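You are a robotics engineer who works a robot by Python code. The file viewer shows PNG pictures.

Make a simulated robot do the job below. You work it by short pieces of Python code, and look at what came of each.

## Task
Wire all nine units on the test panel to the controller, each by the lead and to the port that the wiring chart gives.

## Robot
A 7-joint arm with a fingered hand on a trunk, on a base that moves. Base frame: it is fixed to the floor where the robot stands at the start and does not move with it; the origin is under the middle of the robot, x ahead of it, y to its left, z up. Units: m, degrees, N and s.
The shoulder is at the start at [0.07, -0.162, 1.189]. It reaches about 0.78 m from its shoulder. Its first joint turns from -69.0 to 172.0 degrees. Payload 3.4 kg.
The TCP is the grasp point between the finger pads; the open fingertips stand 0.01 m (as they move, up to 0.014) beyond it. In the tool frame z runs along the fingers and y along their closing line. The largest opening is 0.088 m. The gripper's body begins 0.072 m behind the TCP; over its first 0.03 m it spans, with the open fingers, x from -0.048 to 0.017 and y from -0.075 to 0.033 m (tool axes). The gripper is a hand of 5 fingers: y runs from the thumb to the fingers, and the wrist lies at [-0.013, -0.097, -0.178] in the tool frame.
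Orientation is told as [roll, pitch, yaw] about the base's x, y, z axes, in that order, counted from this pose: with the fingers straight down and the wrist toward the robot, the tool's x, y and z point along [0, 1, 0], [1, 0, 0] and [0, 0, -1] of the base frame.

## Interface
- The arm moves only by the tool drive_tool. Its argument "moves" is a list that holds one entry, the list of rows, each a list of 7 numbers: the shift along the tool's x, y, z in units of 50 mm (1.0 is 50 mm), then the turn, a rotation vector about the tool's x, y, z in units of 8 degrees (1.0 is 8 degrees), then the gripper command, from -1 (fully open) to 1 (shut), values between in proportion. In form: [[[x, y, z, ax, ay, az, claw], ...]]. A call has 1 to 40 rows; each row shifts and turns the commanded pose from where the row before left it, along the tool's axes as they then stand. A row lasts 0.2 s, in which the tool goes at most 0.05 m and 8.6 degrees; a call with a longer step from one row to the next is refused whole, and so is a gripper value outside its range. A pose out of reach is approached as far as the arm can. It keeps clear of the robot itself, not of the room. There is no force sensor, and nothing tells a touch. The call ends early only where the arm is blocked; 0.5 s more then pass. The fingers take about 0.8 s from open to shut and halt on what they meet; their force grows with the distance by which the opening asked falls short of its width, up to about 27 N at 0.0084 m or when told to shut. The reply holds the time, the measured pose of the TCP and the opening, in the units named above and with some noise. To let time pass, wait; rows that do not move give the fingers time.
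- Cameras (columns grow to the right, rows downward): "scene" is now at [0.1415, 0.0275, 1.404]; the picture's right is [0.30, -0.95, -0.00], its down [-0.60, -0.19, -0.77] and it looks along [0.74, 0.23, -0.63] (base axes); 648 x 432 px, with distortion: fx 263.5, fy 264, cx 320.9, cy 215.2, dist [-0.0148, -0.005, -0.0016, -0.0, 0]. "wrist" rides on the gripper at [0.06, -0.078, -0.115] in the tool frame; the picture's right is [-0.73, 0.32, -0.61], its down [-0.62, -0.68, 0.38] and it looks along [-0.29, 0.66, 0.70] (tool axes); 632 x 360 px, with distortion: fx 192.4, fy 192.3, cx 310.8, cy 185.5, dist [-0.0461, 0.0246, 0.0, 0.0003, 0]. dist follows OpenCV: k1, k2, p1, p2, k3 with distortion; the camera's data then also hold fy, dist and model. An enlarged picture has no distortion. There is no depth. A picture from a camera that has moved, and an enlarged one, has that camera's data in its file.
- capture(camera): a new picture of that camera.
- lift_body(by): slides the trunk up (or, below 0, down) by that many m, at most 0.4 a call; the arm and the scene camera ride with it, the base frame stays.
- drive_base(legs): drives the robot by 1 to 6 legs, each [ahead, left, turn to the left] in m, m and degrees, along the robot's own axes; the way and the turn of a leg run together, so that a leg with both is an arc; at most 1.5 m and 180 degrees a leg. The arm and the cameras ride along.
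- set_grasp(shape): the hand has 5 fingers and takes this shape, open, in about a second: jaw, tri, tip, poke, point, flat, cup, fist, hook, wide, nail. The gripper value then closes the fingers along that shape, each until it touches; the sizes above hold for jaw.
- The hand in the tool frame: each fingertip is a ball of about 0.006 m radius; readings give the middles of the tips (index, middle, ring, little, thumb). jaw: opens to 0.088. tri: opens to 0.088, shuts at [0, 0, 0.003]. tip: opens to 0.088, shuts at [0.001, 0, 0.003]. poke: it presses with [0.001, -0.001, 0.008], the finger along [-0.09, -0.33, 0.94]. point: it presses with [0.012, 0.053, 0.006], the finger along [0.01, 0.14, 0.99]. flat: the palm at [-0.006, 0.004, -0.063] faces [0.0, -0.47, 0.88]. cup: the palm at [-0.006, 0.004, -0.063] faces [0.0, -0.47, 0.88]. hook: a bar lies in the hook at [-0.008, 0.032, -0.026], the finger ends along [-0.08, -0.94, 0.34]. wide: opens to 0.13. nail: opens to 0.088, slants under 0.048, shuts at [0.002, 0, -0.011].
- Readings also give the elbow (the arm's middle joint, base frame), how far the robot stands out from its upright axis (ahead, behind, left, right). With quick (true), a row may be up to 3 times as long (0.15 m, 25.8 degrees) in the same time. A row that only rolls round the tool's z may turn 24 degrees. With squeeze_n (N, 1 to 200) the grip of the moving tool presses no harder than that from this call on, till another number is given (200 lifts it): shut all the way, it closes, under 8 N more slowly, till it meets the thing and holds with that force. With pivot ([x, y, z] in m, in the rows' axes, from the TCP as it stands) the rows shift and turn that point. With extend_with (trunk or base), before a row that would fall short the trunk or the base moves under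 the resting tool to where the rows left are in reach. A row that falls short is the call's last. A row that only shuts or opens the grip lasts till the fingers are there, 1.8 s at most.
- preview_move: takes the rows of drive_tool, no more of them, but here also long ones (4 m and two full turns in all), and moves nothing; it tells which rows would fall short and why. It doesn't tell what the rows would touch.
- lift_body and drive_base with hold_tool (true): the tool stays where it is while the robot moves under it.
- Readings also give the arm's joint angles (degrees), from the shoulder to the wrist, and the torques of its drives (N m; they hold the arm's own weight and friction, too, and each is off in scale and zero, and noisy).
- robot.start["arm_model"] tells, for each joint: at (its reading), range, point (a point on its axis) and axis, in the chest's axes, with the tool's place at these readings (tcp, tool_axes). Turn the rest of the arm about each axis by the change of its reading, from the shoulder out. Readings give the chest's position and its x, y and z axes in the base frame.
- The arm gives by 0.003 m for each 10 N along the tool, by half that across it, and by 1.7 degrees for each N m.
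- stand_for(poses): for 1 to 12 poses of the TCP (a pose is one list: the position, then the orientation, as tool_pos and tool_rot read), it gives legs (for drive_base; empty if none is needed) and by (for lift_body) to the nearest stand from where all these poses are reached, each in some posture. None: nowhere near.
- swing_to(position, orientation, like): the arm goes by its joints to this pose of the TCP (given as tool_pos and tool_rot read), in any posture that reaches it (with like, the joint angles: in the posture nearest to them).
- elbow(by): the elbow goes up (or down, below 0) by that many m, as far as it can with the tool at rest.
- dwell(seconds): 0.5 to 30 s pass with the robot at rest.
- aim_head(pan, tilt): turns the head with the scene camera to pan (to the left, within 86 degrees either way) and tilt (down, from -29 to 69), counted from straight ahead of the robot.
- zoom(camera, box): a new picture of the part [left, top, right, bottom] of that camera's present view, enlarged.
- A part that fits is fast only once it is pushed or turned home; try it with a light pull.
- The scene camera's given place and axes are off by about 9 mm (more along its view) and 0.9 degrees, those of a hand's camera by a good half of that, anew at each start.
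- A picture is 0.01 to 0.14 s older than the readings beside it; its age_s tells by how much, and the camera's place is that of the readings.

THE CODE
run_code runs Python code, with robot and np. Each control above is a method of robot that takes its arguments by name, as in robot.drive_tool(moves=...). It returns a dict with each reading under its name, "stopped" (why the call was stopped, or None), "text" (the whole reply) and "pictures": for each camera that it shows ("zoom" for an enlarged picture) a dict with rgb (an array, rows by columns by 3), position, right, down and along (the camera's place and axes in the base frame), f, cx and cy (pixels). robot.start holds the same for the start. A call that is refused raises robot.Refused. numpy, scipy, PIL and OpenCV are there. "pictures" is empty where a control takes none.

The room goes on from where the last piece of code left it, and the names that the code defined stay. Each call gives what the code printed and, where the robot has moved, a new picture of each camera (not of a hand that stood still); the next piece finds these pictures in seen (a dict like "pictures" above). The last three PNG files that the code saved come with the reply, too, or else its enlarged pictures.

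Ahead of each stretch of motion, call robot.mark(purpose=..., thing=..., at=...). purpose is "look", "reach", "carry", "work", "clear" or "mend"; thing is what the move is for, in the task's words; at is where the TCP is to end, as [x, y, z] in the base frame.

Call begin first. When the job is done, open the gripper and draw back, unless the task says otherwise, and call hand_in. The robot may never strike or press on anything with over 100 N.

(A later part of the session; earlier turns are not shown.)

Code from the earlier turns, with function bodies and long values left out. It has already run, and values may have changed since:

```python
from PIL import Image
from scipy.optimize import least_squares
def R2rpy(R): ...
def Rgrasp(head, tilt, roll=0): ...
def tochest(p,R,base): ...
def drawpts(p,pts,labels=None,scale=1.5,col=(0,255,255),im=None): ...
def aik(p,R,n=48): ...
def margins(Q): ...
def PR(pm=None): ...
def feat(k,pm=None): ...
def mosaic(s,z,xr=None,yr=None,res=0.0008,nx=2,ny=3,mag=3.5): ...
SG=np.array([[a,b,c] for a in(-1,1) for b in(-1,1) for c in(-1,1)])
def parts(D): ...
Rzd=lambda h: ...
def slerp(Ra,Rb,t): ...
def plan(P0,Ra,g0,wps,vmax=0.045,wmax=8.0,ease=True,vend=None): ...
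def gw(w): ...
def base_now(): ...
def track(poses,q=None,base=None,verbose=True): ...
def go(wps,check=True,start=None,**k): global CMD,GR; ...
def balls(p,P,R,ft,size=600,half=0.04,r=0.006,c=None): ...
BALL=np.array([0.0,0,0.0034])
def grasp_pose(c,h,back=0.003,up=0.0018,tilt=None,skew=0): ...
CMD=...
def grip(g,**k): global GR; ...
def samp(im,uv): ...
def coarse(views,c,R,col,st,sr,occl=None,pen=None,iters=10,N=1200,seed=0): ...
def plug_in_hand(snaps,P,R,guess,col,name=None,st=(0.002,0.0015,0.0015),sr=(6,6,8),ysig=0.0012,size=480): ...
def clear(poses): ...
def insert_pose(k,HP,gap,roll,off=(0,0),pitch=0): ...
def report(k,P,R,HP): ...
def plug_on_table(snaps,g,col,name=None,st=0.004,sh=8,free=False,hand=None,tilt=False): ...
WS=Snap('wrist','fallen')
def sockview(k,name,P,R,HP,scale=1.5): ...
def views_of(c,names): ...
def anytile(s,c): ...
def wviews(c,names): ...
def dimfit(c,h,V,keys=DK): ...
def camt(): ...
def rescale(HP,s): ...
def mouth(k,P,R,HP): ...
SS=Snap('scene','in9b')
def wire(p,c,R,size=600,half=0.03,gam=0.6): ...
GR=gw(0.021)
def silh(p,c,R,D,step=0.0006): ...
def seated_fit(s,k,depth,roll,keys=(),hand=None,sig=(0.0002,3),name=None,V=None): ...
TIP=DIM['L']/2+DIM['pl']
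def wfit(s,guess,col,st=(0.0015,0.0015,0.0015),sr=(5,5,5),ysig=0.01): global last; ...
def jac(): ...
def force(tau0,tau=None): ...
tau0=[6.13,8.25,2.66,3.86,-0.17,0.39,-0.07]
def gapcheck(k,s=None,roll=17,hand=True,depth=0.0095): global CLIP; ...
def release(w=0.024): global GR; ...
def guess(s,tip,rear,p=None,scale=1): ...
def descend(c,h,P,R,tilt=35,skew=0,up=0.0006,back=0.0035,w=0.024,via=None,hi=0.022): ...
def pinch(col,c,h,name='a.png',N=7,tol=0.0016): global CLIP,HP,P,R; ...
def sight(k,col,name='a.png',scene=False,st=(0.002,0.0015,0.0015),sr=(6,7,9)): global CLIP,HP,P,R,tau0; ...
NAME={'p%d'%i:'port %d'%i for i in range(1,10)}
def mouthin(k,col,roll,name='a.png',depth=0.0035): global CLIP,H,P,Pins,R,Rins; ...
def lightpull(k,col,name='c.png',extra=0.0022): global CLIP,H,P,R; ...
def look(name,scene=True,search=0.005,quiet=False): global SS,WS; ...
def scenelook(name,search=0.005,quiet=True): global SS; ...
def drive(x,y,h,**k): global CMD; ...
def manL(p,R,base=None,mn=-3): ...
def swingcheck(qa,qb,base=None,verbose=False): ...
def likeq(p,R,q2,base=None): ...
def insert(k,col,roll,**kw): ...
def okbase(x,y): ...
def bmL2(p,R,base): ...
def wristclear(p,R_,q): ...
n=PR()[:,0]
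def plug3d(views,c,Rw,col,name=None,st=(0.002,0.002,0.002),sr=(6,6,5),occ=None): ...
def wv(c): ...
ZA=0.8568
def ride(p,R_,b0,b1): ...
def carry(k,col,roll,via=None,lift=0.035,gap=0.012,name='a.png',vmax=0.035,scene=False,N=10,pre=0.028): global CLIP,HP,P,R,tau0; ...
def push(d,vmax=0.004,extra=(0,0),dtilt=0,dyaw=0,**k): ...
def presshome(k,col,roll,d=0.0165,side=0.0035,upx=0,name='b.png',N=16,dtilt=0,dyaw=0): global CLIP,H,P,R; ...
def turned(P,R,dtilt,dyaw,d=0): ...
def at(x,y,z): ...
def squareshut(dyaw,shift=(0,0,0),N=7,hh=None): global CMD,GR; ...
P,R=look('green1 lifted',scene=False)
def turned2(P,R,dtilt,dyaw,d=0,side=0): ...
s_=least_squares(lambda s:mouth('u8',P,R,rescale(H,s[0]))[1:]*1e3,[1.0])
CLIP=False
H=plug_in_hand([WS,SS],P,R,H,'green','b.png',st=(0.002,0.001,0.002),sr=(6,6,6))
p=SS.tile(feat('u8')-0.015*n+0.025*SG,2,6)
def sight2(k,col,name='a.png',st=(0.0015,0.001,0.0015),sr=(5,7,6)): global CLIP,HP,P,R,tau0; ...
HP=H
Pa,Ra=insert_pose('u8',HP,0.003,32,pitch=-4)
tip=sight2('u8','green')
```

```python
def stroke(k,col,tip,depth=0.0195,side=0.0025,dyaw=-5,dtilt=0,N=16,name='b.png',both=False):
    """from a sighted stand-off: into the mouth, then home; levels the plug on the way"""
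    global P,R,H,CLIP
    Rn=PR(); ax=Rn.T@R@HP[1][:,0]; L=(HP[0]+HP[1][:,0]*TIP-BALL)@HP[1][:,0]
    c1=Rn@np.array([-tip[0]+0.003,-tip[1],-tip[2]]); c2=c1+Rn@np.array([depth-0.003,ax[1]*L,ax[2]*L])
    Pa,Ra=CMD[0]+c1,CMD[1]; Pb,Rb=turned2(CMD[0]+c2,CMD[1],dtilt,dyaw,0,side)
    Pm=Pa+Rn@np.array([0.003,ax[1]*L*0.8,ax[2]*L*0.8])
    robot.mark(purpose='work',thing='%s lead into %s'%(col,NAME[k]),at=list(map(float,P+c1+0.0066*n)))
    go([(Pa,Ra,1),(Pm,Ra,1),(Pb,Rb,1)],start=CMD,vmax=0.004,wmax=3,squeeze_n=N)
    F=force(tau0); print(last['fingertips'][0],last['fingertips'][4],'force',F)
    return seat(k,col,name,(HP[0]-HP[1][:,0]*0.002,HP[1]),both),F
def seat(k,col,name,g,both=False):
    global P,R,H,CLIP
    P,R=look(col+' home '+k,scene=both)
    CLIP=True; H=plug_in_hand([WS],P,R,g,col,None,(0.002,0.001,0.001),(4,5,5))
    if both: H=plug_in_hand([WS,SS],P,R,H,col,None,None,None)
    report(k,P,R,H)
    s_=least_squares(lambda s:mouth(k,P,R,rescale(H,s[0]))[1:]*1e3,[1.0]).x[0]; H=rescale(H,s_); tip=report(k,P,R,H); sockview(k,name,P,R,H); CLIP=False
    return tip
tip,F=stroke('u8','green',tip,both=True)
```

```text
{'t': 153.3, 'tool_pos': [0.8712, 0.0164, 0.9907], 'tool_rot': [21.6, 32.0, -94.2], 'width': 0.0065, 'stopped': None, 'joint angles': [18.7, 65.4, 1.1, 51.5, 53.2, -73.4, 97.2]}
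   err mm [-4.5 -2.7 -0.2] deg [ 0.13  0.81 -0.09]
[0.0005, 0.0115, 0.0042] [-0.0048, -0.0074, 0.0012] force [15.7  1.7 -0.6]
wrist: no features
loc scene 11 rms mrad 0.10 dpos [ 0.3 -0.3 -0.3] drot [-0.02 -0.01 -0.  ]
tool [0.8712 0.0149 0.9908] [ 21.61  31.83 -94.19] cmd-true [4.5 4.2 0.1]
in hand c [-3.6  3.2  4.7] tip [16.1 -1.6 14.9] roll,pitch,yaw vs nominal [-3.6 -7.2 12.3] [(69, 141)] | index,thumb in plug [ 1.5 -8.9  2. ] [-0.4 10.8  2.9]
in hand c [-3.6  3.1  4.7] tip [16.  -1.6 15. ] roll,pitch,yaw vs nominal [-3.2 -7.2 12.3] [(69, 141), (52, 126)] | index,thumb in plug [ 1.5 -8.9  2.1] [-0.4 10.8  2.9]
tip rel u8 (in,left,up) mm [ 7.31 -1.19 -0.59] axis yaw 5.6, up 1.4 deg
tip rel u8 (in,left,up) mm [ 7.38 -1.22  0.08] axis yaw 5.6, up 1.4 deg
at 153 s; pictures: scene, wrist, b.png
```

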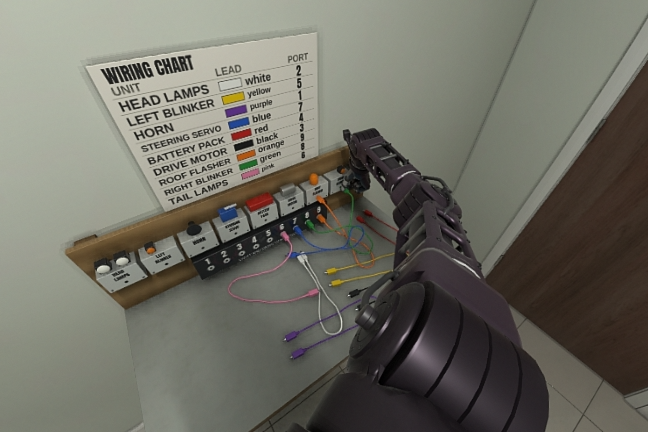

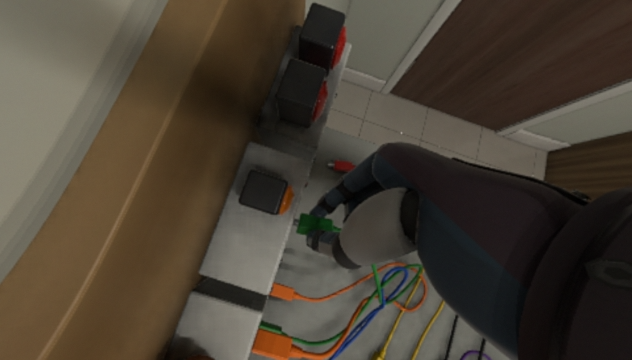

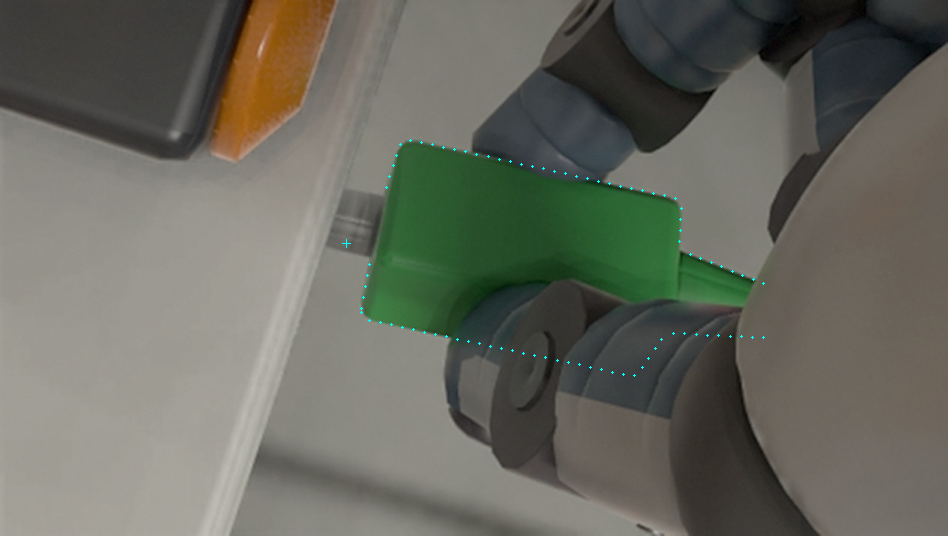

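```python
clear([(P+0.005*n,R)])
def nudge(k,col,d=0.0,left=0.004,up=0.0,dtilt=0,dyaw=0,both=False,name='b.png'):
    Pb,Rb=turned2(CMD[0]+PR()@np.array([d,left,up]),CMD[1],dtilt,dyaw)
    go([(Pb,Rb,1)],start=CMD,vmax=0.003,wmax=4,check=False); F=force(tau0); print(last['fingertips'][0],last['fingertips'][4],'force',F)
    return seat(k,col,name,H,both),F
tip,F=nudge('u8','green',0.0005,0.004,0.0003,dtilt=4,both=True)
p=SS.tile(feat('u8')-0.015*n+0.025*SG,2,6); Image.fromarray(drawpts(p,np.array([feat('u8')]),None,1.5)).save('c.png')
```

```text
clear of panel 4.4 mm (part 5, row 0), of table 128.0 mm
{'t': 154.2, 'tool_pos': [0.8733, 0.0201, 0.9889], 'tool_rot': [25.7, 32.1, -94.2], 'width': 0.0058, 'stopped': None, 'joint angles': [10.9, 65.6, 5.7, 57.8, 53.5, -70.5, 103.6]}
   err mm [-2.4 -3.1 -2.2] deg [-0.21  0.72 -0.14]
[-0.0009, 0.0119, 0.0032] [-0.0022, -0.0071, 0.0004] force [10.2  4.6  1.2]
wrist: no features
loc scene 11 rms mrad 0.10 dpos [ 0.3 -0.3 -0.3] drot [-0.02 -0.01  0.  ]
tool [0.8715 0.0208 0.991 ] [ 25.8   32.15 -94.05] cmd-true [4.2 2.4 0.2]
in hand c [-1.8  3.9  4.9] tip [18.3  0.5 14.9] roll,pitch,yaw vs nominal [-2.6 -8.6  8.8] [(67, 141)] | index,thumb in plug [-1.2 -8.   1.8] [-0.7 11.1  4.1]
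in hand c [-1.7  3.7  4.5] tip [18.3  0.4 14.7] roll,pitch,yaw vs nominal [-2.8 -7.8  8.3] [(67, 143), (18, 124)] | index,thumb in plug [-1.1 -8.2  1.3] [-0.8 10.9  3.8]
tip rel u8 (in,left,up) mm [10.03  1.2   0.77] axis yaw -0.1, up 3.3 deg
tip rel u8 (in,left,up) mm [10.02  1.2   0.61] axis yaw -0.1, up 3.3 deg
at 154 s; pictures: scene, wrist, b.png, c.png
```

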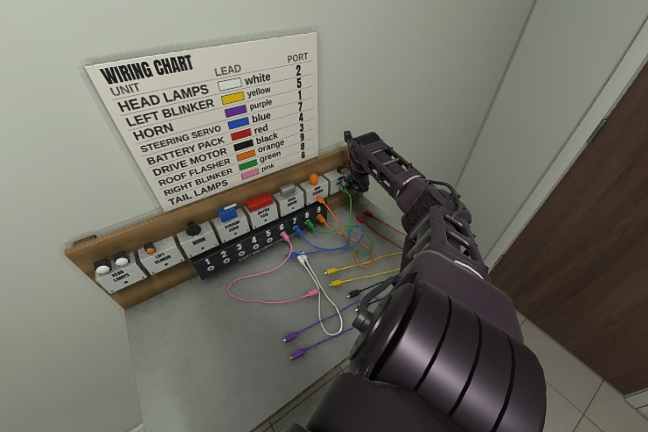

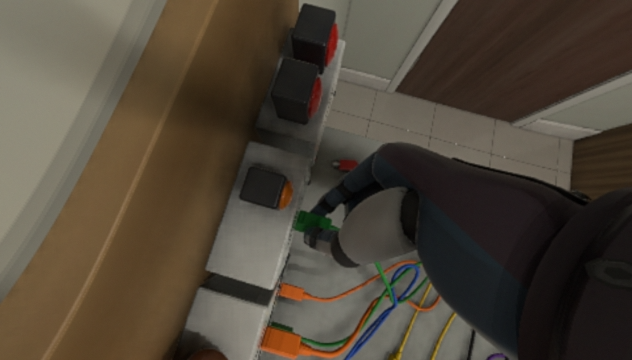

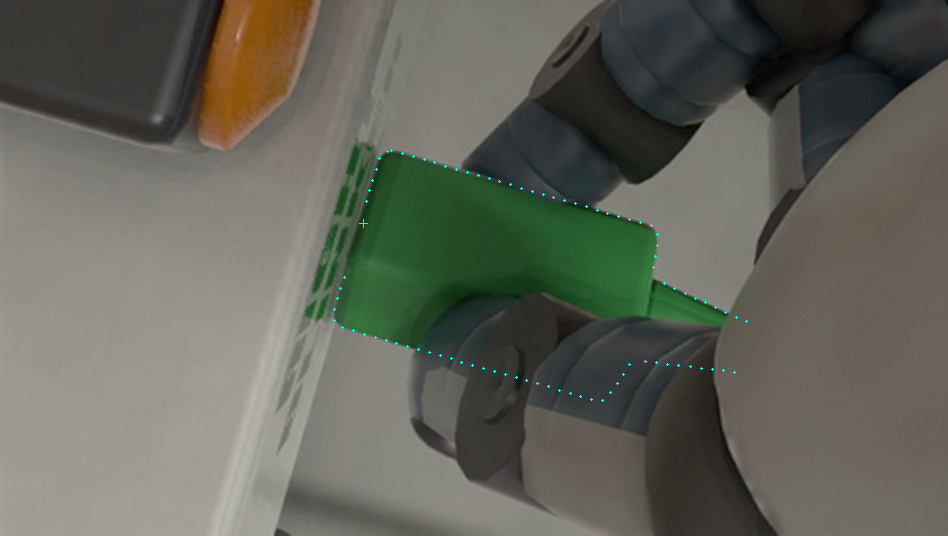

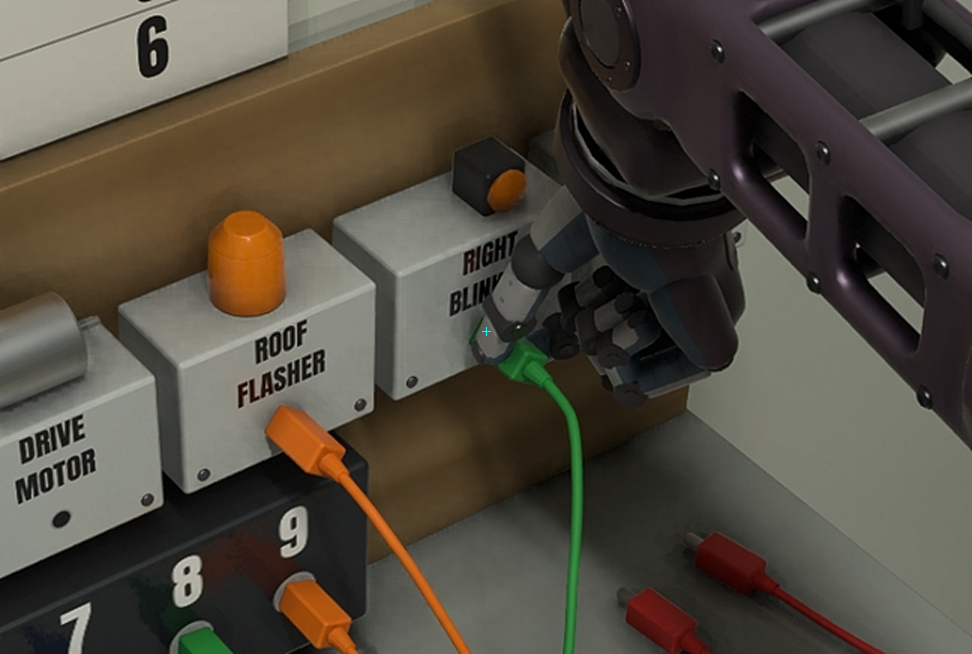

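```python
d_,F=lightpull('u8','green',extra=0.0015)
```

```text
{'t': 154.9, 'tool_pos': [0.87, 0.0192, 0.9912], 'tool_rot': [26.2, 32.2, -93.6], 'width': 0.0063, 'stopped': None, 'joint angles': [6.6, 66.2, 8.5, 60.3, 54.5, -69.9, 104.5]}
   err mm [ 2.7 -0.8  0.2] deg [-0.14  0.29  0.2 ]
pull force [0.2 2.1 1.6]
tool [0.8685 0.0208 0.9905] [ 26.24  32.13 -93.61] cmd-true [-1.3 -0.8  0.4]
u8 depth,left,up [9.47 0.35 0.01] roll,pitch,yaw [59.6  1.3 -4.2] {} [(59, 146)]
at 155 s; pictures: scene, wrist, c.png
```

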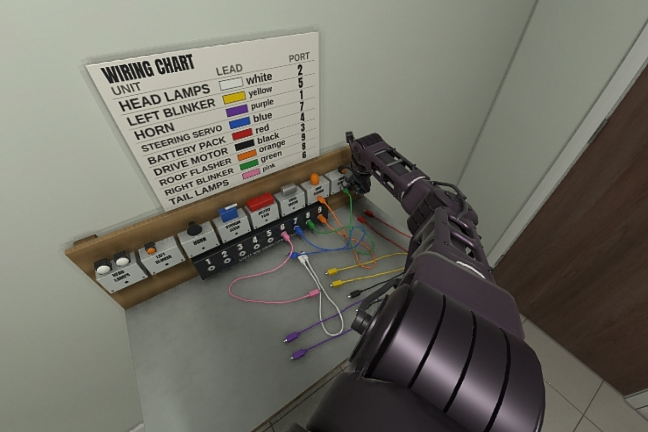

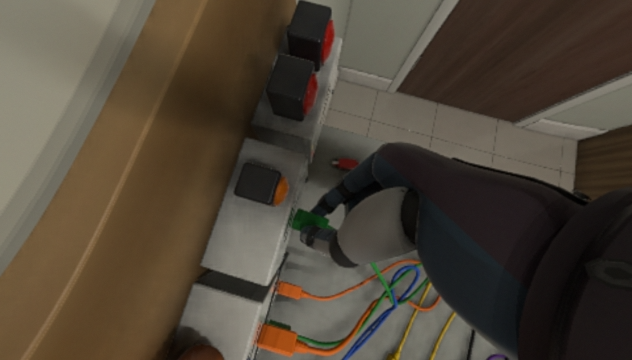

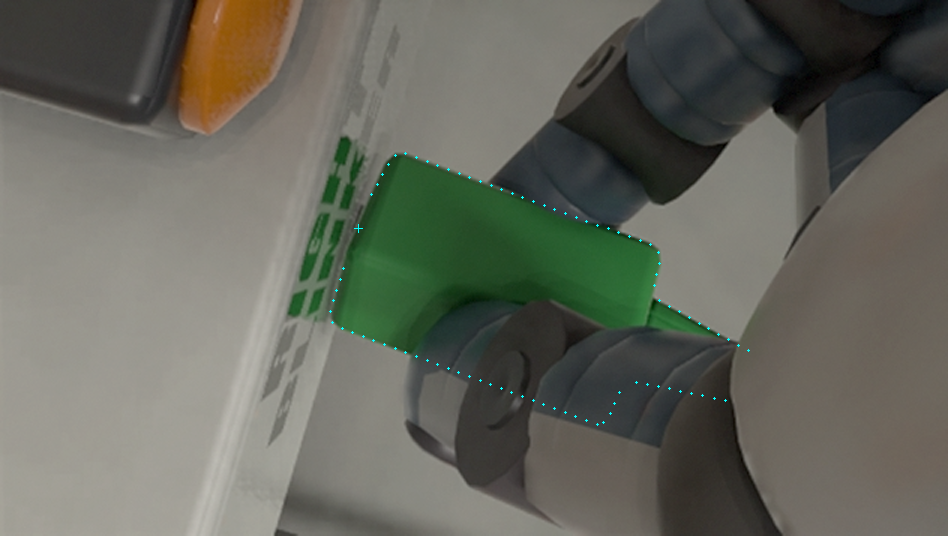

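```python
push(-0.0025,vmax=0.006); print('pull force',force(tau0),last['fingertips'][0],last['fingertips'][4])
P,R=look('green pull u8',scene=True)
cw,Rw,d=gapcheck('u8',roll=35); H=(R.T@(cw-P),R.T@Rw); CLIP=True; sockview('u8','c.png',P,R,H); CLIP=False
Image.fromarray(mosaic(SS,ZA,(0.52,0.90),(0.0,0.48),0.00045,nx=3,ny=3,mag=6)).save('a.png')
```

```text
{'t': 155.5, 'tool_pos': [0.8679, 0.0209, 0.9908], 'tool_rot': [26.3, 32.3, -93.4], 'width': 0.0063, 'stopped': None, 'joint angles': [5.4, 66.2, 9.3, 61.0, 54.8, -69.9, 104.8]}
   err mm [ 3.1  1.1 -0.2] deg [-0.04  0.2   0.34]
pull force [-3.7  1.6  1.9] [0.0005, 0.0121, 0.0038] [0.0015, -0.0079, 0.0009]
wrist: no features
loc scene 11 rms mrad 0.10 dpos [ 0.3 -0.2 -0.2] drot [-0.01 -0.01  0.01]
tool [0.8667 0.0215 0.9899] [ 26.33  32.28 -93.57] cmd-true [-1.9 -1.6  1. ]
u8 depth,left,up [ 9.87 -0.03 -0.01] roll,pitch,yaw [88.3 -4.1  3.2] {} [(27, 133)]
at 155 s; pictures: scene, wrist, c.png, a.png
```

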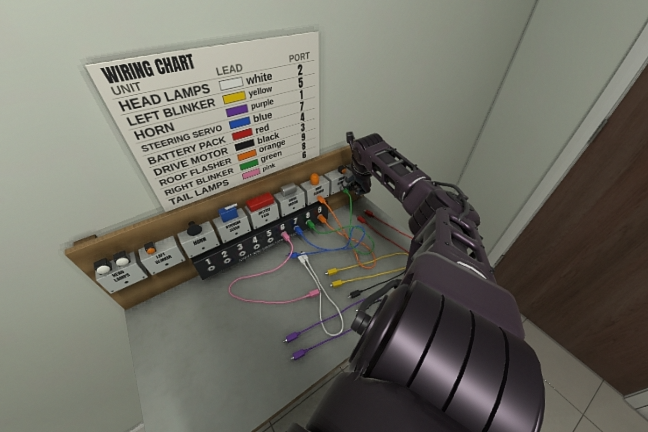

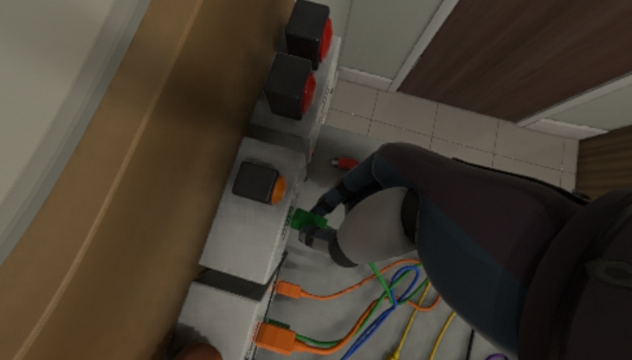

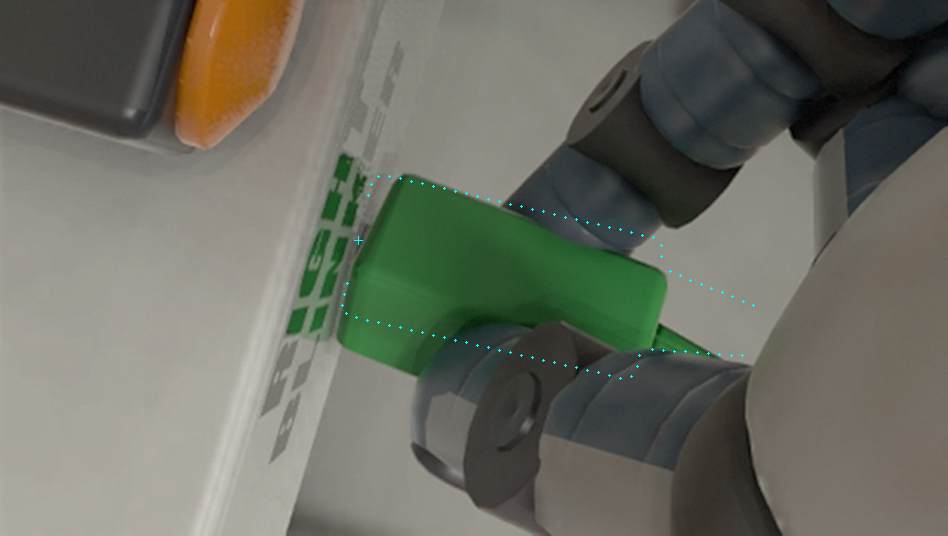

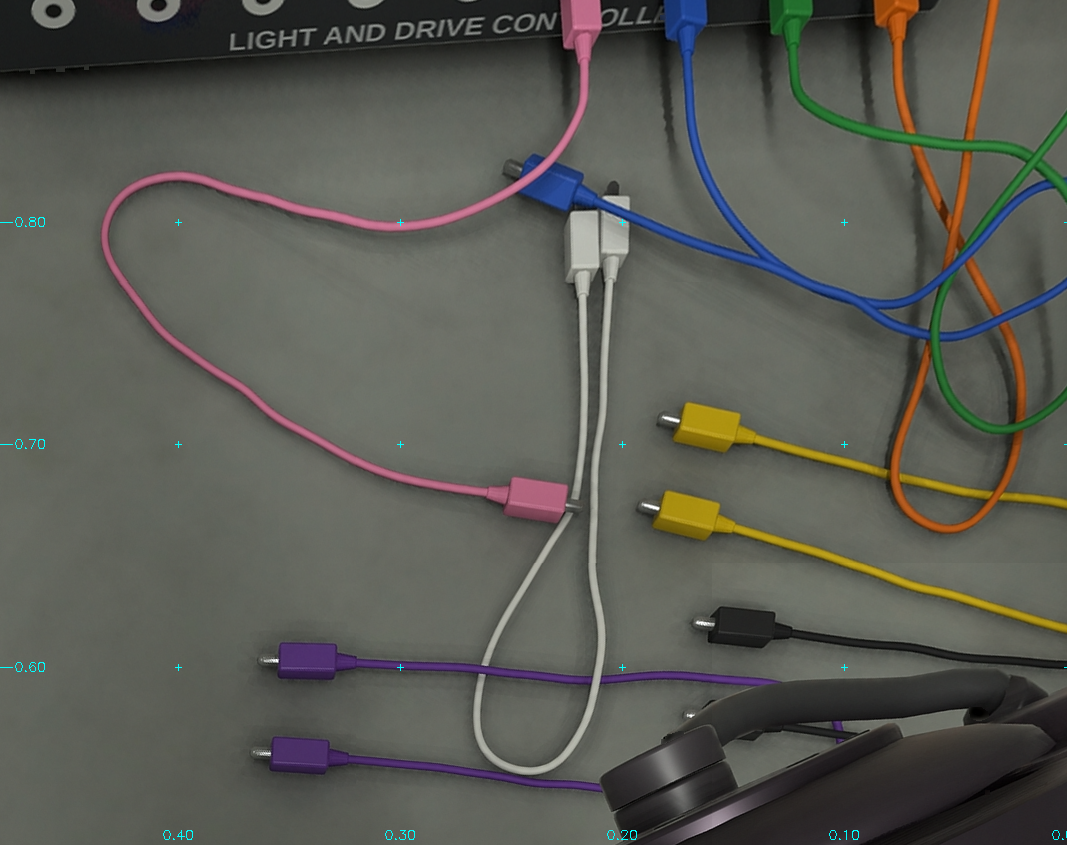

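```python
cp,hp=plug_on_table([SS],(0.675,0.238,-96),'pink','a.png')
def bmA(p,R,base,n_=48):
    Q,EL=aik(*tochest(p,R,base),n=n_)
    if not len(Q): return -99,None
    m=margins(Q); m=np.minimum(m,Q[:,3]-12); m[(Q[:,5]>0)|(Q[:,4]+Q[:,6]<-20)]=-99; i=np.argmax(m); return m[i],Q[i]
for b in [(0.231,0.439,25,1.3),(0.231,0.439,25,1.44),(0.23,0.38,25,1.3),(0.23,0.38,25,1.44),(0.23,0.55,25,1.3),(0.223,0.65,30,1.3)]:
    print(b)
    for tilt in (0,20,35,50):
        o=[bmA(*grasp_pose(cp,hh,tilt=tilt),b) for hh in (-96,-80,-66,-50,-35)]
        print('  tilt',tilt,[round(x[0]) for x in o],np.round(o[2][1]) if o[2][1] is not None else '')
```

```text
plug [0.6751 0.2385 0.8568] [  0.    0.  -98.9] [(153, 178)]
(0.231, 0.439, 25, 1.3)
  tilt 0 [0, 6, 4, 1, 1] [  71.  -19.  128.   82. -142.  -48.  167.]
  tilt 20 [9, 15, 11, 7, 4] [  77.  -12.  132.   84. -135.  -49.  146.]
  tilt 35 [0, 6, 4, 1, 1] [  71.  -19.  128.   82. -142.  -48.  167.]
  tilt 50 [-7, -5, -1, 1, 2] [  32.  -24.   65.   76. -101.  -81.  167.]
(0.231, 0.439, 25, 1.44)
  tilt 0 [-99, -99, -14, 5, 12] [  50.    6.  161.   26.  171.  -64. -159.]
  tilt 20 [-99, -99, 10, 15, 11] [  41.   -4.   95.   38. -101.  -71.  161.]
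  tilt 35 [-99, -99, -14, 5, 12] [  50.    6.  161.   26.  171.  -64. -159.]
  tilt 50 [-99, -99, -99, -2, 8] 
(0.23, 0.38, 25, 1.3)
  tilt 0 [0, 2, 2, -5, -3] [  79.   28. -144.   78.  105.  -79. -122.]
  tilt 20 [6, 9, 6, 2, -2] [  79.  -17.  135.   82. -140.  -53.  156.]
  tilt 35 [0, 2, 2, -5, -3] [  79.   28. -144.   78.  105.  -79. -122.]
  tilt 50 [-10, -7, -5, -3, -2] [  74.   19. -147.   70.  106.  -86. -113.]
(0.23, 0.38, 25, 1.44)
  tilt 0 [-99, -99, -99, -4, 9] 
  tilt 20 [-99, -99, 2, 10, 6] [ 39.  -6.  81.  32. -91. -78. 170.]
  tilt 35 [-99, -99, -99, -4, 9] 
  tilt 50 [-99, -99, -99, -99, 5] 
(0.23, 0.55, 25, 1.3)
  tilt 0 [3, 16, 16, 15, 13] [  70.   -4.  129.   82. -142.  -38.  156.]
  tilt 20 [13, 21, 21, 19, 17] [  71.    1.  126.   81. -127.  -47.  130.]
  tilt 35 [3, 16, 16, 15, 13] [  70.   -4.  129.   82. -142.  -38.  156.]
  tilt 50 [-5, 3, 8, 8, 12] [ 32. -15.  74.  78. -98. -69. 156.]
(0.223, 0.65, 30, 1.3)
  tilt 0 [5, 22, 32, 28, 26] [  53.    9.  112.   74. -109.  -47.  131.]
  tilt 20 [7, 19, 27, 34, 31] [  61.   19.  120.   70. -116.  -51.  118.]
  tilt 35 [5, 22, 32, 28, 26] [  53.    9.  112.   74. -109.  -47.  131.]
  tilt 50 [-9, 9, 23, 24, 22] [ 34.   2.  90.  73. -96. -58. 149.]
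at 155 s; pictures: a.png
```

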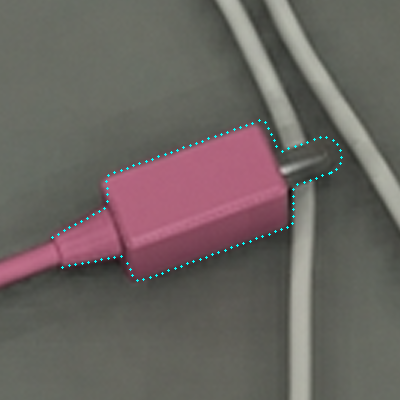

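```python
b0=last['robot x, y, heading']; S2=(0.223,0.65,30)
P1=P-0.03*R[:,2]-0.015*n
def prev(wps,start=None,**k):
    rows,poses=plan(*(start or (P,R)),GR,wps,**k); t=robot.preview_move(moves=[rows])['text']; print(len(rows),t.split('fingertips')[0][:420]); return poses
for skew,tilt in ((30,35),(20,35),(25,28)):
    Pg,Rg=grasp_pose(cp,hp,tilt=tilt,skew=skew)
    Ph,Rh=np.array([0.74,0.28,1.04]),Rgrasp(-10,42,22)
    w2=[(Ph,Rh),(Pg+[0.0,0.01,0.09],slerp(Rh,Rg,0.45)),(Pg+[0,0,0.025],slerp(Rh,Rg,0.95)),(Pg,Rg)]
    wp=[(P1,R,0.4)]+[(*ride(p_,R_,S2,b0),0.4) for p_,R_ in w2]
    poses=prev(wp,vmax=0.04,wmax=7.5)
    o=track(poses,verbose=False); print([round(x[0]) for x in o],np.round(o[-1][1]))
```

```text
15 would fall short: row 7, 8, 9, 10, 11, 12, 13, 14, 15 (row 7: joint 1, 6 at its end (1 is at the shoulder); short by 0.021 m and 5.0 degrees; another posture of the arm reaches the last pose; with extend_with the robot looks for a place from which the rows are in reach)

[17, 19, 13, 8, 5, -1, -3, -8, -14, -19, -25, -30, -32, -32, -30] [  -7.   42.   11.   73.    7. -111.  178.]
16 would fall short: row 7, 8, 9, 10, 11, 12, 13, 14, 15, 16 (row 7: joint 6, 7 at its end (1 is at the shoulder); short by 0.009 m and 3.0 degrees; another posture of the arm reaches the last pose; with extend_with the robot looks for a place from which the rows are in reach)

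[17, 19, 12, 7, 5, -1, -4, -8, -15, -21, -27, -32, -35, -37, -35, -33] [   0.   41.   13.   64.    4. -114.  180.]
15 would fall short: row 7, 8, 9, 10, 11, 12, 13, 14, 15 (row 7: joint 6, 7 at its end (1 is at the shoulder); short by 0.011 m and 3.0 degrees; another posture of the arm reaches the last pose; with extend_with the robot looks for a place from which the rows are in reach)

[17, 19, 12, 7, 4, -2, -4, -7, -13, -20, -26, -30, -33, -32, -30] [  -5.   47.    8.   68.   20. -111.  180.]
at 155 s; pictures: scene, wrist
```

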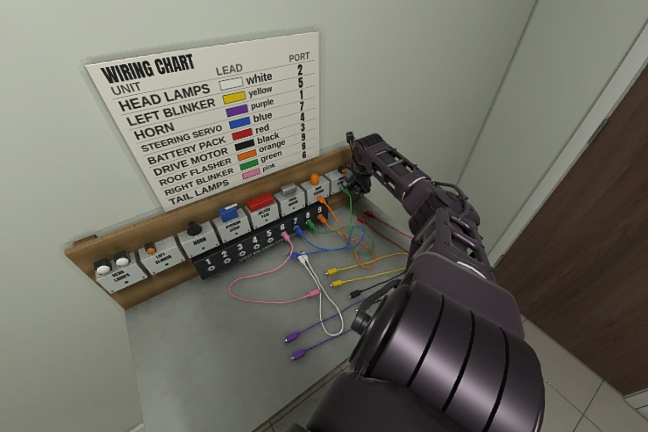

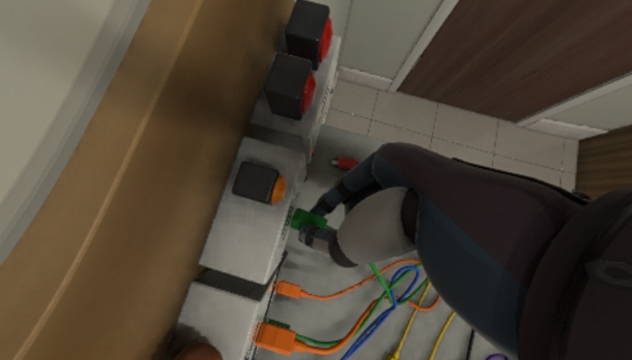

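```python
bb=base_now()
for pos in ((0.675,0.2385),(0.72,0.30),(0.74,0.36)):
  for tilt in (1,20,35,55):
    o=[bmL2(*grasp_pose([*pos,ZA],hh,tilt=tilt),bb) for hh in (0,20,40,81,110,130,150,170)]
    o2=[bmA(*grasp_pose([*pos,ZA],hh,tilt=tilt),bb) for hh in (130,150,170)]
    print(pos,tilt,[round(x[0]) for x in o],[round(x[0]) for x in o2],np.round(o[6][1]) if o[6][1] is not None else '')
```

```text
(0.675, 0.2385) 1 [-21, -9, 1, 25, 32, 38, 43, 43] [38, 46, 42] [-23.  79. -23.  98. 113. -17. -58.]
(0.675, 0.2385) 20 [-6, 7, 18, 32, 34, 37, 35, 24] [38, 35, 24] [ -9.  70. -24.  80. 127. -46. -66.]
(0.675, 0.2385) 35 [7, 22, 27, 35, 35, 30, 18, 3] [31, 18, 6] [ 13.  67. -48.  61. 141. -63. -71.]
(0.675, 0.2385) 55 [22, 29, 29, 36, 23, 6, -99, -99] [6, -99, -99] 
(0.72, 0.3) 1 [-15, -13, -3, 18, 36, 42, 49, 45] [42, 49, 45] [ 31.  75. -74.  95.  97. -16. -35.]
(0.72, 0.3) 20 [-12, 1, 14, 35, 46, 52, 38, 24] [54, 37, 24] [ 21.  67. -53.  76. 126. -43. -58.]
(0.72, 0.3) 35 [3, 18, 28, 41, 50, 35, 20, -1] [34, 20, 4] [ 34.  61. -68.  55. 144. -61. -67.]
(0.72, 0.3) 55 [17, 31, 38, 44, 30, 10, -99, -99] [10, -99, -99] 
(0.74, 0.36) 1 [-23, -17, -6, 11, 37, 43, 51, 45] [43, 51, 50] [ 33.  67. -70.  93.  77. -23. -14.]
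(0.74, 0.36) 20 [-16, -3, 10, 35, 46, 57, 40, 23] [57, 40, 27] [ 37.  62. -69.  75. 124. -38. -51.]
(0.74, 0.36) 35 [-6, 12, 24, 41, 57, 40, 24, 0] [40, 23, 4] [ 40.  54. -70.  55. 139. -57. -60.]
(0.74, 0.36) 55 [9, 27, 39, 50, 36, 16, -99, -99] [16, -99, -99]
at 155 s; pictures: none, as the robot has not moved
```

```python
def gp(c,hh,tilt,back=0.0,up=0.0006):
    R_=Rgrasp(hh,tilt); return np.array([c[0],c[1],ZA])+Rzd(hh)@[-back,0,up]-R_@BALL,R_
cs=np.array([0.745,0.305,ZA])
for tilt in (8,15):
  for hh in (175,185,195):
    m,q=bmL2(*gp(cs,hh,tilt),bb); print(tilt,hh,round(m),np.round(q))
Pg,Rg=gp(cp,101,12); Ps,Rs=gp(cs,188,12); P2,R2=gp(cs,28,35,0.0035)
w1=[(P1,R,gw(0.024)),(np.array([0.77,0.04,1.04]),Rgrasp(15,35,18),gw(0.026)),(np.array([0.70,0.19,1.0]),Rgrasp(62,26,4),gw(0.028)),(Pg+[0,-0.002,0.03],Rg,gw(0.028)),(Pg,Rg,gw(0.027))]
poses=prev(w1,vmax=0.04,wmax=7.8); clear(poses); o=track(poses,verbose=False); print([round(x[0]) for x in o],np.round(o[-1][1]))
w2=[(np.array([0.69,0.245,0.885]),Rgrasp(135,12),1),(np.array([0.725,0.295,0.875]),Rgrasp(180,12),1),(Ps,Rs,1)]
w3=[(Ps+[0,0,0.03],Rgrasp(175,13),0.4),(Ps+[0,0,0.04],Rgrasp(100,22),0.4),(P2+[0,0,0.025],R2,0.4),(P2,R2,0.4)]
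poses=prev(w1+w2,vmax=0.045,wmax=8.4); o=track(poses,verbose=False); print([round(x[0]) for x in o],np.round(o[-1][1])); clear(poses)
o=track(plan(Ps,Rs,1,w3,wmax=8)[1],o[-1][1],verbose=False); print([round(x[0]) for x in o],np.round(o[-1][1]))
```

```text
8 175 31 [ 40.  64. -72.  70. 126. -50. -81.]
8 185 21 [ 39.  60. -67.  64. 121. -60. -88.]
8 195 14 [ 43.  57. -70.  59. 121. -67. -96.]
15 175 21 [ 40.  59. -69.  61. 126. -60. -80.]
15 185 13 [ 45.  56. -72.  54. 125. -68. -88.]
15 195 6 [ 48.  52. -75.  48. 123. -75. -96.]
18 every row is in reach

clear of panel 37.4 mm (part 0, row 0), of table 17.8 mm
[17, 19, 16, 15, 15, 15, 15, 16, 17, 17, 17, 17, 18, 20, 22, 27, 29, 30] [-36.  41.  17. 109.  45. -41.  18.]
27 every row is in reach

[19, 19, 16, 15, 15, 15, 16, 17, 18, 17, 17, 18, 20, 23, 28, 31, 31, 32, 34, 30, 29, 29, 27, 23, 17, 13, 10] [ 37.  55. -56.  57. 114. -71. -88.]
clear of panel 18.7 mm (part 6, row 26), of table 17.8 mm
[13, 19, 26, 33, 37, 36, 35, 38, 47, 46, 43, 40, 37, 35, 32, 30, 26, 19, 12, 5, -1, -3, -2] [ 17.  58. -64. 109.  -6. -83. 166.]
at 155 s; pictures: scene, wrist
```

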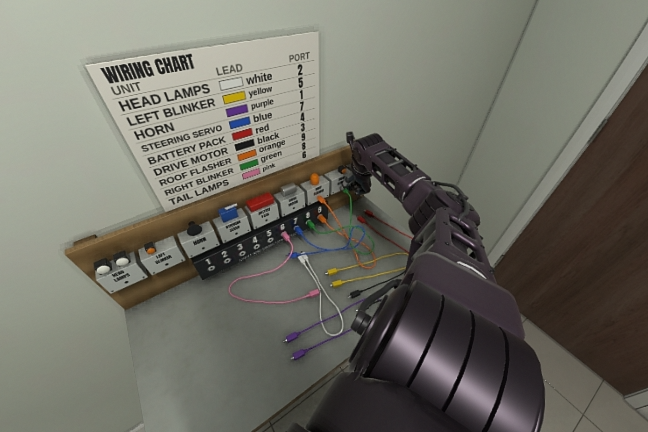

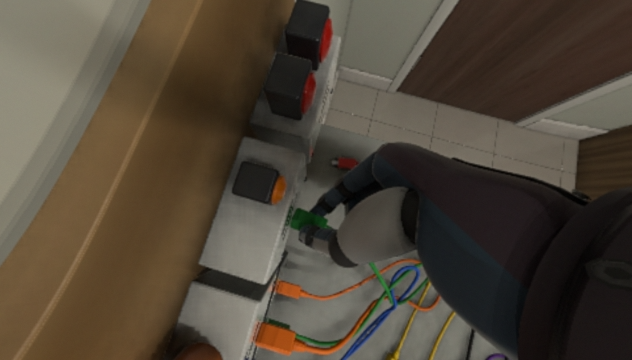

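```python
hh=hp+180+12
Pg,Rg=gp(cp+0.0045*Rzd(hp+180)[:,0],hh,9)
w1=[(P1,R,gw(0.024)),(np.array([0.77,0.04,1.04]),Rgrasp(15,35,18),gw(0.024)),(np.array([0.70,0.19,1.0]),Rgrasp(58,24,4),gw(0.024)),(Pg+[0,0,0.03],Rg,gw(0.024)),(Pg,Rg,gw(0.023))]
robot.mark(purpose='clear',thing='green plug in RIGHT BLINKER',at=list(map(float,P1)))
release(0.022)
robot.mark(purpose='reach',thing='pink lead, second plug',at=list(map(float,Pg)))
go(w1,start=(P,R),vmax=0.04,wmax=7.8)
P,R=look('pink2 down',scene=True); ft=np.array(last['fingertips'])
c,h=plug_on_table([WS],(cp[0],cp[1],hp),'pink','a.png',hand=(P,R,ft))
print([np.round(Rzd(h).T@(P+R@f-c)*1e3,1) for f in ft[[0,4]]])
Image.fromarray(balls(WS.tile(P+0.03*SG,2),P,R,ft)).save('b.png')
```

```text
{'t': 156.8, 'tool_pos': [0.8659, 0.0219, 0.9905], 'tool_rot': [26.2, 32.3, -93.6], 'width': 0.0217, 'stopped': None, 'joint angles': [5.3, 66.2, 9.4, 61.0, 54.9, -70.0, 104.8]}
{'t': 160.9, 'tool_pos': [0.674, 0.2413, 0.8609], 'tool_rot': [9.2, 0.0, 3.1], 'width': 0.0217, 'stopped': None, 'joint angles': [-38.3, 54.3, 4.4, 113.0, 19.6, -38.3, 58.7]}
   err mm [-1.8 -1.1  0.1] deg [ 0.2   0.01 -0.05]
loc wrist 4 rms mrad 0.12 dpos [-0.7 -0.3 -0.1] drot [-0.03  0.1   0.07]
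loc scene 12 rms mrad 0.09 dpos [ 0.4 -0.2 -0.2] drot [-0.01 -0.01 -0.01]
tool [0.673  0.2417 0.8603] [ 9.16 -0.01  3.19] cmd-true [2.7 0.7 0.4]
plug [0.6751 0.2388 0.8568] [  0.    0.  -98.7] [(100, 176)]
[array([-7.1, 14.1,  0.1]), array([  0.5, -19.7,   1.3])]
at 161 s; pictures: scene, wrist, a.png, b.png
```

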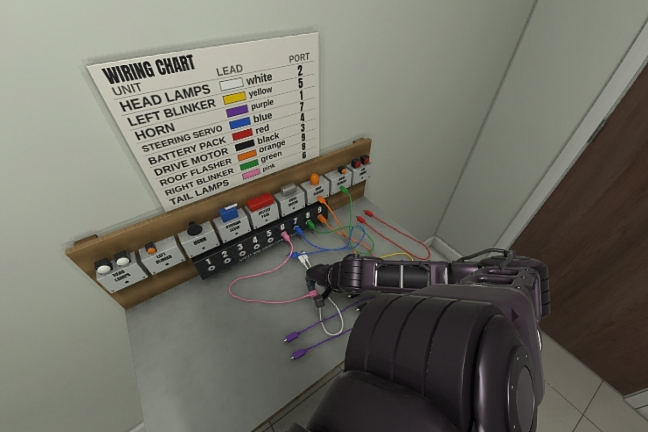

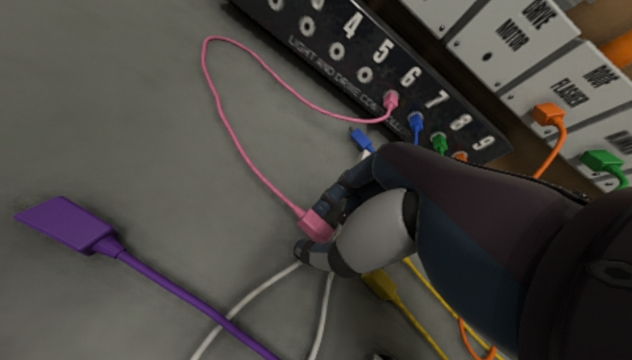

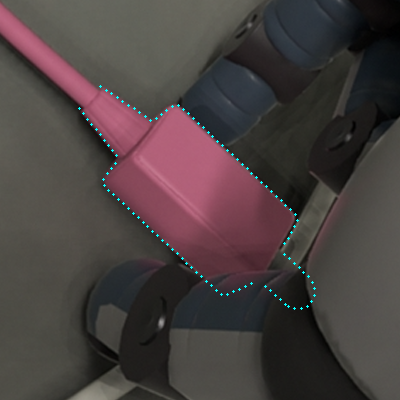

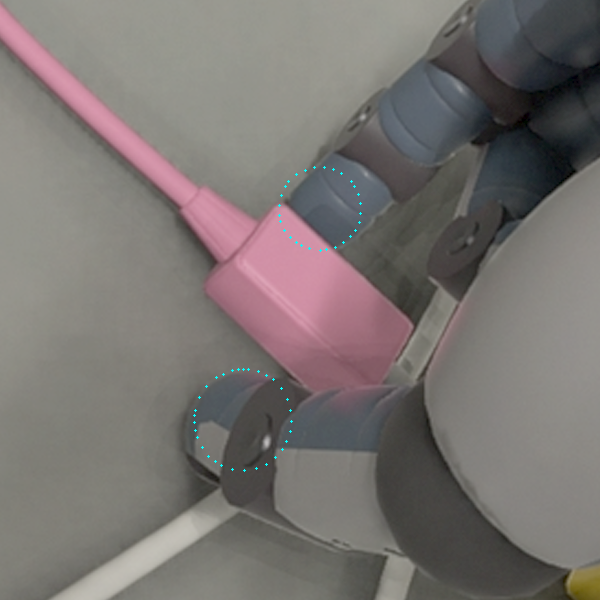

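```python
grip(1.0,squeeze_n=9)
P,R=look('pink2 shut',scene=False); ft=np.array(last['fingertips'])
c,h=plug_on_table([WS],(c[0],c[1],h+5),'pink','a.png',hand=(P,R,ft),free=False)
print([np.round(Rzd(h).T@(P+R@f-c)*1e3,1) for f in ft[[0,4]]], 'hand-plug heading',R2rpy(R)[2]+90-h)
cs=np.array([0.728,0.30,ZA]); Ps,Rs=gp(cs,191,9)
w2=[(np.array([0.674,0.252,0.882]),Rgrasp(115,9),1),(np.array([0.685,0.28,0.88]),Rgrasp(155,9),1),(np.array([0.712,0.297,0.870]),Rgrasp(183,9),1),(Ps,Rs,1)]
poses=prev(w2,vmax=0.03,wmax=7.8); clear(poses); o=track(poses,verbose=False); print([round(x[0]) for x in o],np.round(o[-1][1]))
```

```text
{'t': 162.2, 'tool_pos': [0.6739, 0.2423, 0.8601], 'tool_rot': [9.2, 0.0, 3.0], 'width': 0.0096, 'stopped': None, 'joint angles': [-38.2, 54.4, 4.4, 113.1, 19.7, -38.4, 58.7]}
[0.0008, 0.0094, 0.0038] [0.0009, -0.0126, 0.0016]
loc wrist 4 rms mrad 0.07 dpos [-0.3  0.2  0.7] drot [ 0.01 -0.09  0.09]
tool [0.6738 0.242  0.8612] [9.21 0.03 3.08] cmd-true [ 2.   0.4 -0.5]
plug [0.6735 0.2393 0.8568] [  0.    0.  -90.4] [(73, 170)]
[array([-4.7,  9.5,  0.8]), array([ -3.1, -12.4,   3. ])] hand-plug heading 183.50021923710972
14 every row is in reach

clear of panel 40.3 mm (part 6, row 13), of table 19.2 mm
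[27, 24, 23, 30, 34, 38, 43, 43, 33, 30, 26, 21, 16, 13] [ 33.  59. -55.  65. 114. -68. -90.]
at 162 s; pictures: scene, wrist, a.png
```

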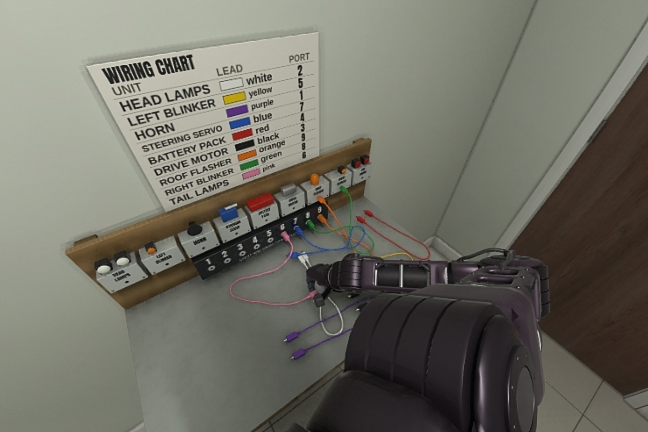

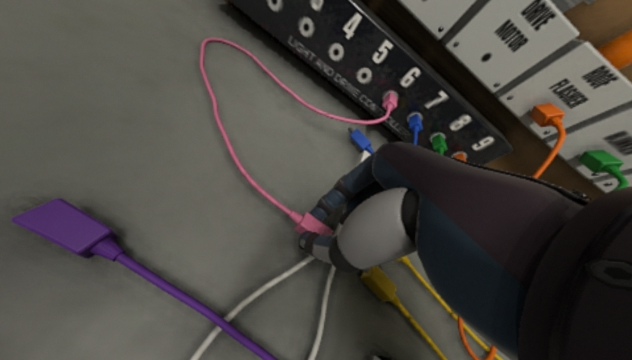

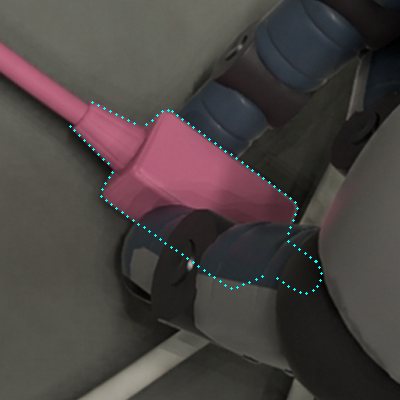

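```python
robot.mark(purpose='carry',thing='pink plug, turn it to face the panel',at=list(map(float,Ps)))
go(w2,start=(P,R),vmax=0.03,wmax=7.8); print(last['fingertips'][0],last['fingertips'][4])
P,R=look('pink2 turned',scene=True); ft=np.array(last['fingertips'])
c,h=plug_on_table([WS],(cs[0]+0.004,cs[1],8),'pink','a.png',hand=(P,R,ft),free=True,tilt=True)
Image.fromarray(mosaic(SS,ZA,(0.52,0.90),(0.1,0.52),0.00045)).save('b.png')
```

```text
{'t': 165.6, 'tool_pos': [0.7308, 0.2998, 0.8603], 'tool_rot': [9.3, 0.1, 101.0], 'width': 0.0095, 'stopped': None, 'joint angles': [29.1, 57.5, -47.8, 65.1, 109.2, -70.5, -88.0]}
   err mm [ 2.3 -0.3 -0.5] deg [-0.16  0.28 -0.  ]
[0.0008, 0.0094, 0.0038] [0.0009, -0.0126, 0.0016]
loc wrist 3 rms mrad 0.14 dpos [-0.2  0.2  0.3] drot [-0.04 -0.03  0.1 ]
loc scene 11 rms mrad 0.10 dpos [ 0.4 -0.2 -0.3] drot [-0.02 -0.01 -0.  ]
tool [0.7292 0.2999 0.8605] [  9.27   0.13 100.99] cmd-true [-0.7  0.2  0.3]
plug [0.7314 0.2988 0.8574] [-2.3  2.6  9.4] [(74, 168)]
at 166 s; pictures: scene, wrist, a.png, b.png
```

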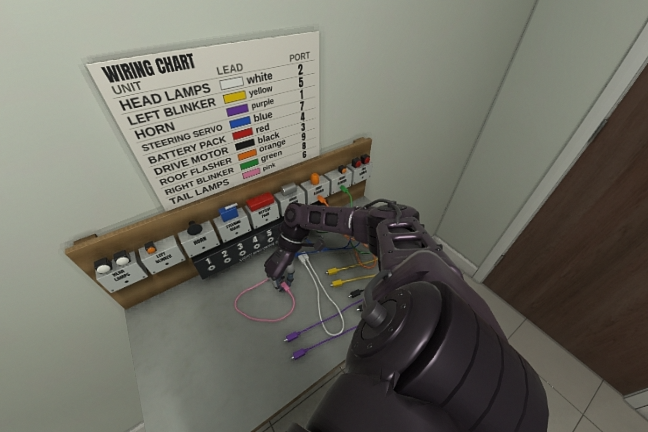

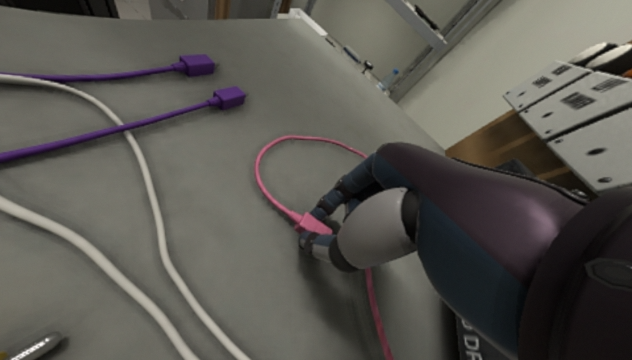

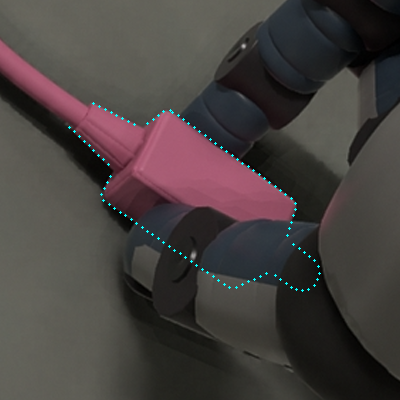

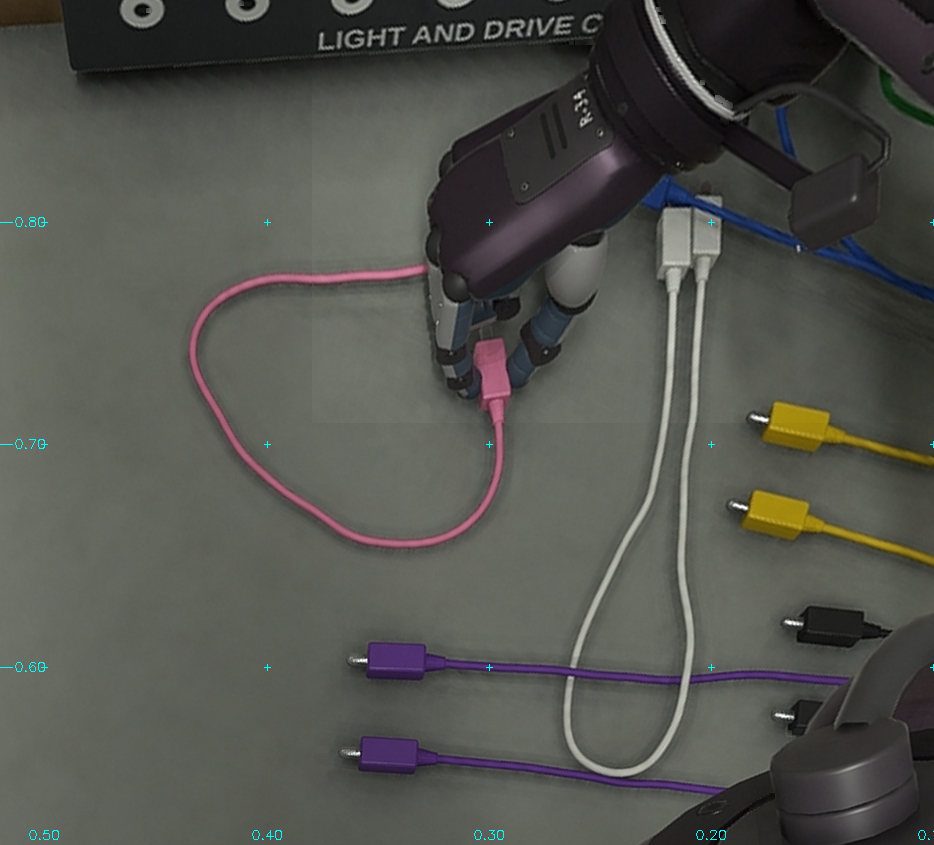

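```python
release(0.026)
P,R=look('pink2 laid',scene=True); ft=np.array(last['fingertips'])
c,h=plug_on_table([WS,SS],(c[0],c[1],h),'pink','a.png',hand=(P,R,ft))
for sk,tilt in ((15,38),(22,38),(22,42)):
    P2,R2=grasp_pose(c,h,back=0.0035,up=0.0006,tilt=tilt,skew=sk)
    w3=[(P+[0,0,0.022],Rgrasp(180,10),gw(0.026)),(P+[0,0,0.03],Rgrasp(110,24),gw(0.026)),(P2+[0,0,0.02],Rgrasp(h+sk+14,tilt-1),gw(0.026)),(P2,R2,gw(0.026))]
    poses=prev(w3,vmax=0.03,wmax=8.2); clear(poses)
```

```text
{'t': 166.9, 'tool_pos': [0.7309, 0.2996, 0.8598], 'tool_rot': [9.0, 0.3, 101.1], 'width': 0.0314, 'stopped': None, 'joint angles': [29.0, 57.6, -47.8, 65.4, 108.9, -70.1, -87.9]}
loc wrist 3 rms mrad 0.10 dpos [ 0.5 -0.6 -0.2] drot [-0.05  0.02  0.03]
loc scene 11 rms mrad 0.10 dpos [ 0.4 -0.2 -0.3] drot [-0.02 -0.01  0.  ]
tool [0.7294 0.2997 0.8601] [  9.04   0.35 101.03] cmd-true [-0.9  0.4  0.7]
plug [0.7333 0.2934 0.8568] [ 0.  0. -7.] [(89, 178), (75, 153)]
24 every row is in reach

clear of panel 45.4 mm (part 6, row 0), of table -0.4 mm
24 every row is in reach

clear of panel 45.1 mm (part 6, row 0), of table -0.4 mm
24 every row is in reach

clear of panel 45.2 mm (part 6, row 0), of table -3.9 mm
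at 167 s; pictures: scene, wrist, a.png
```

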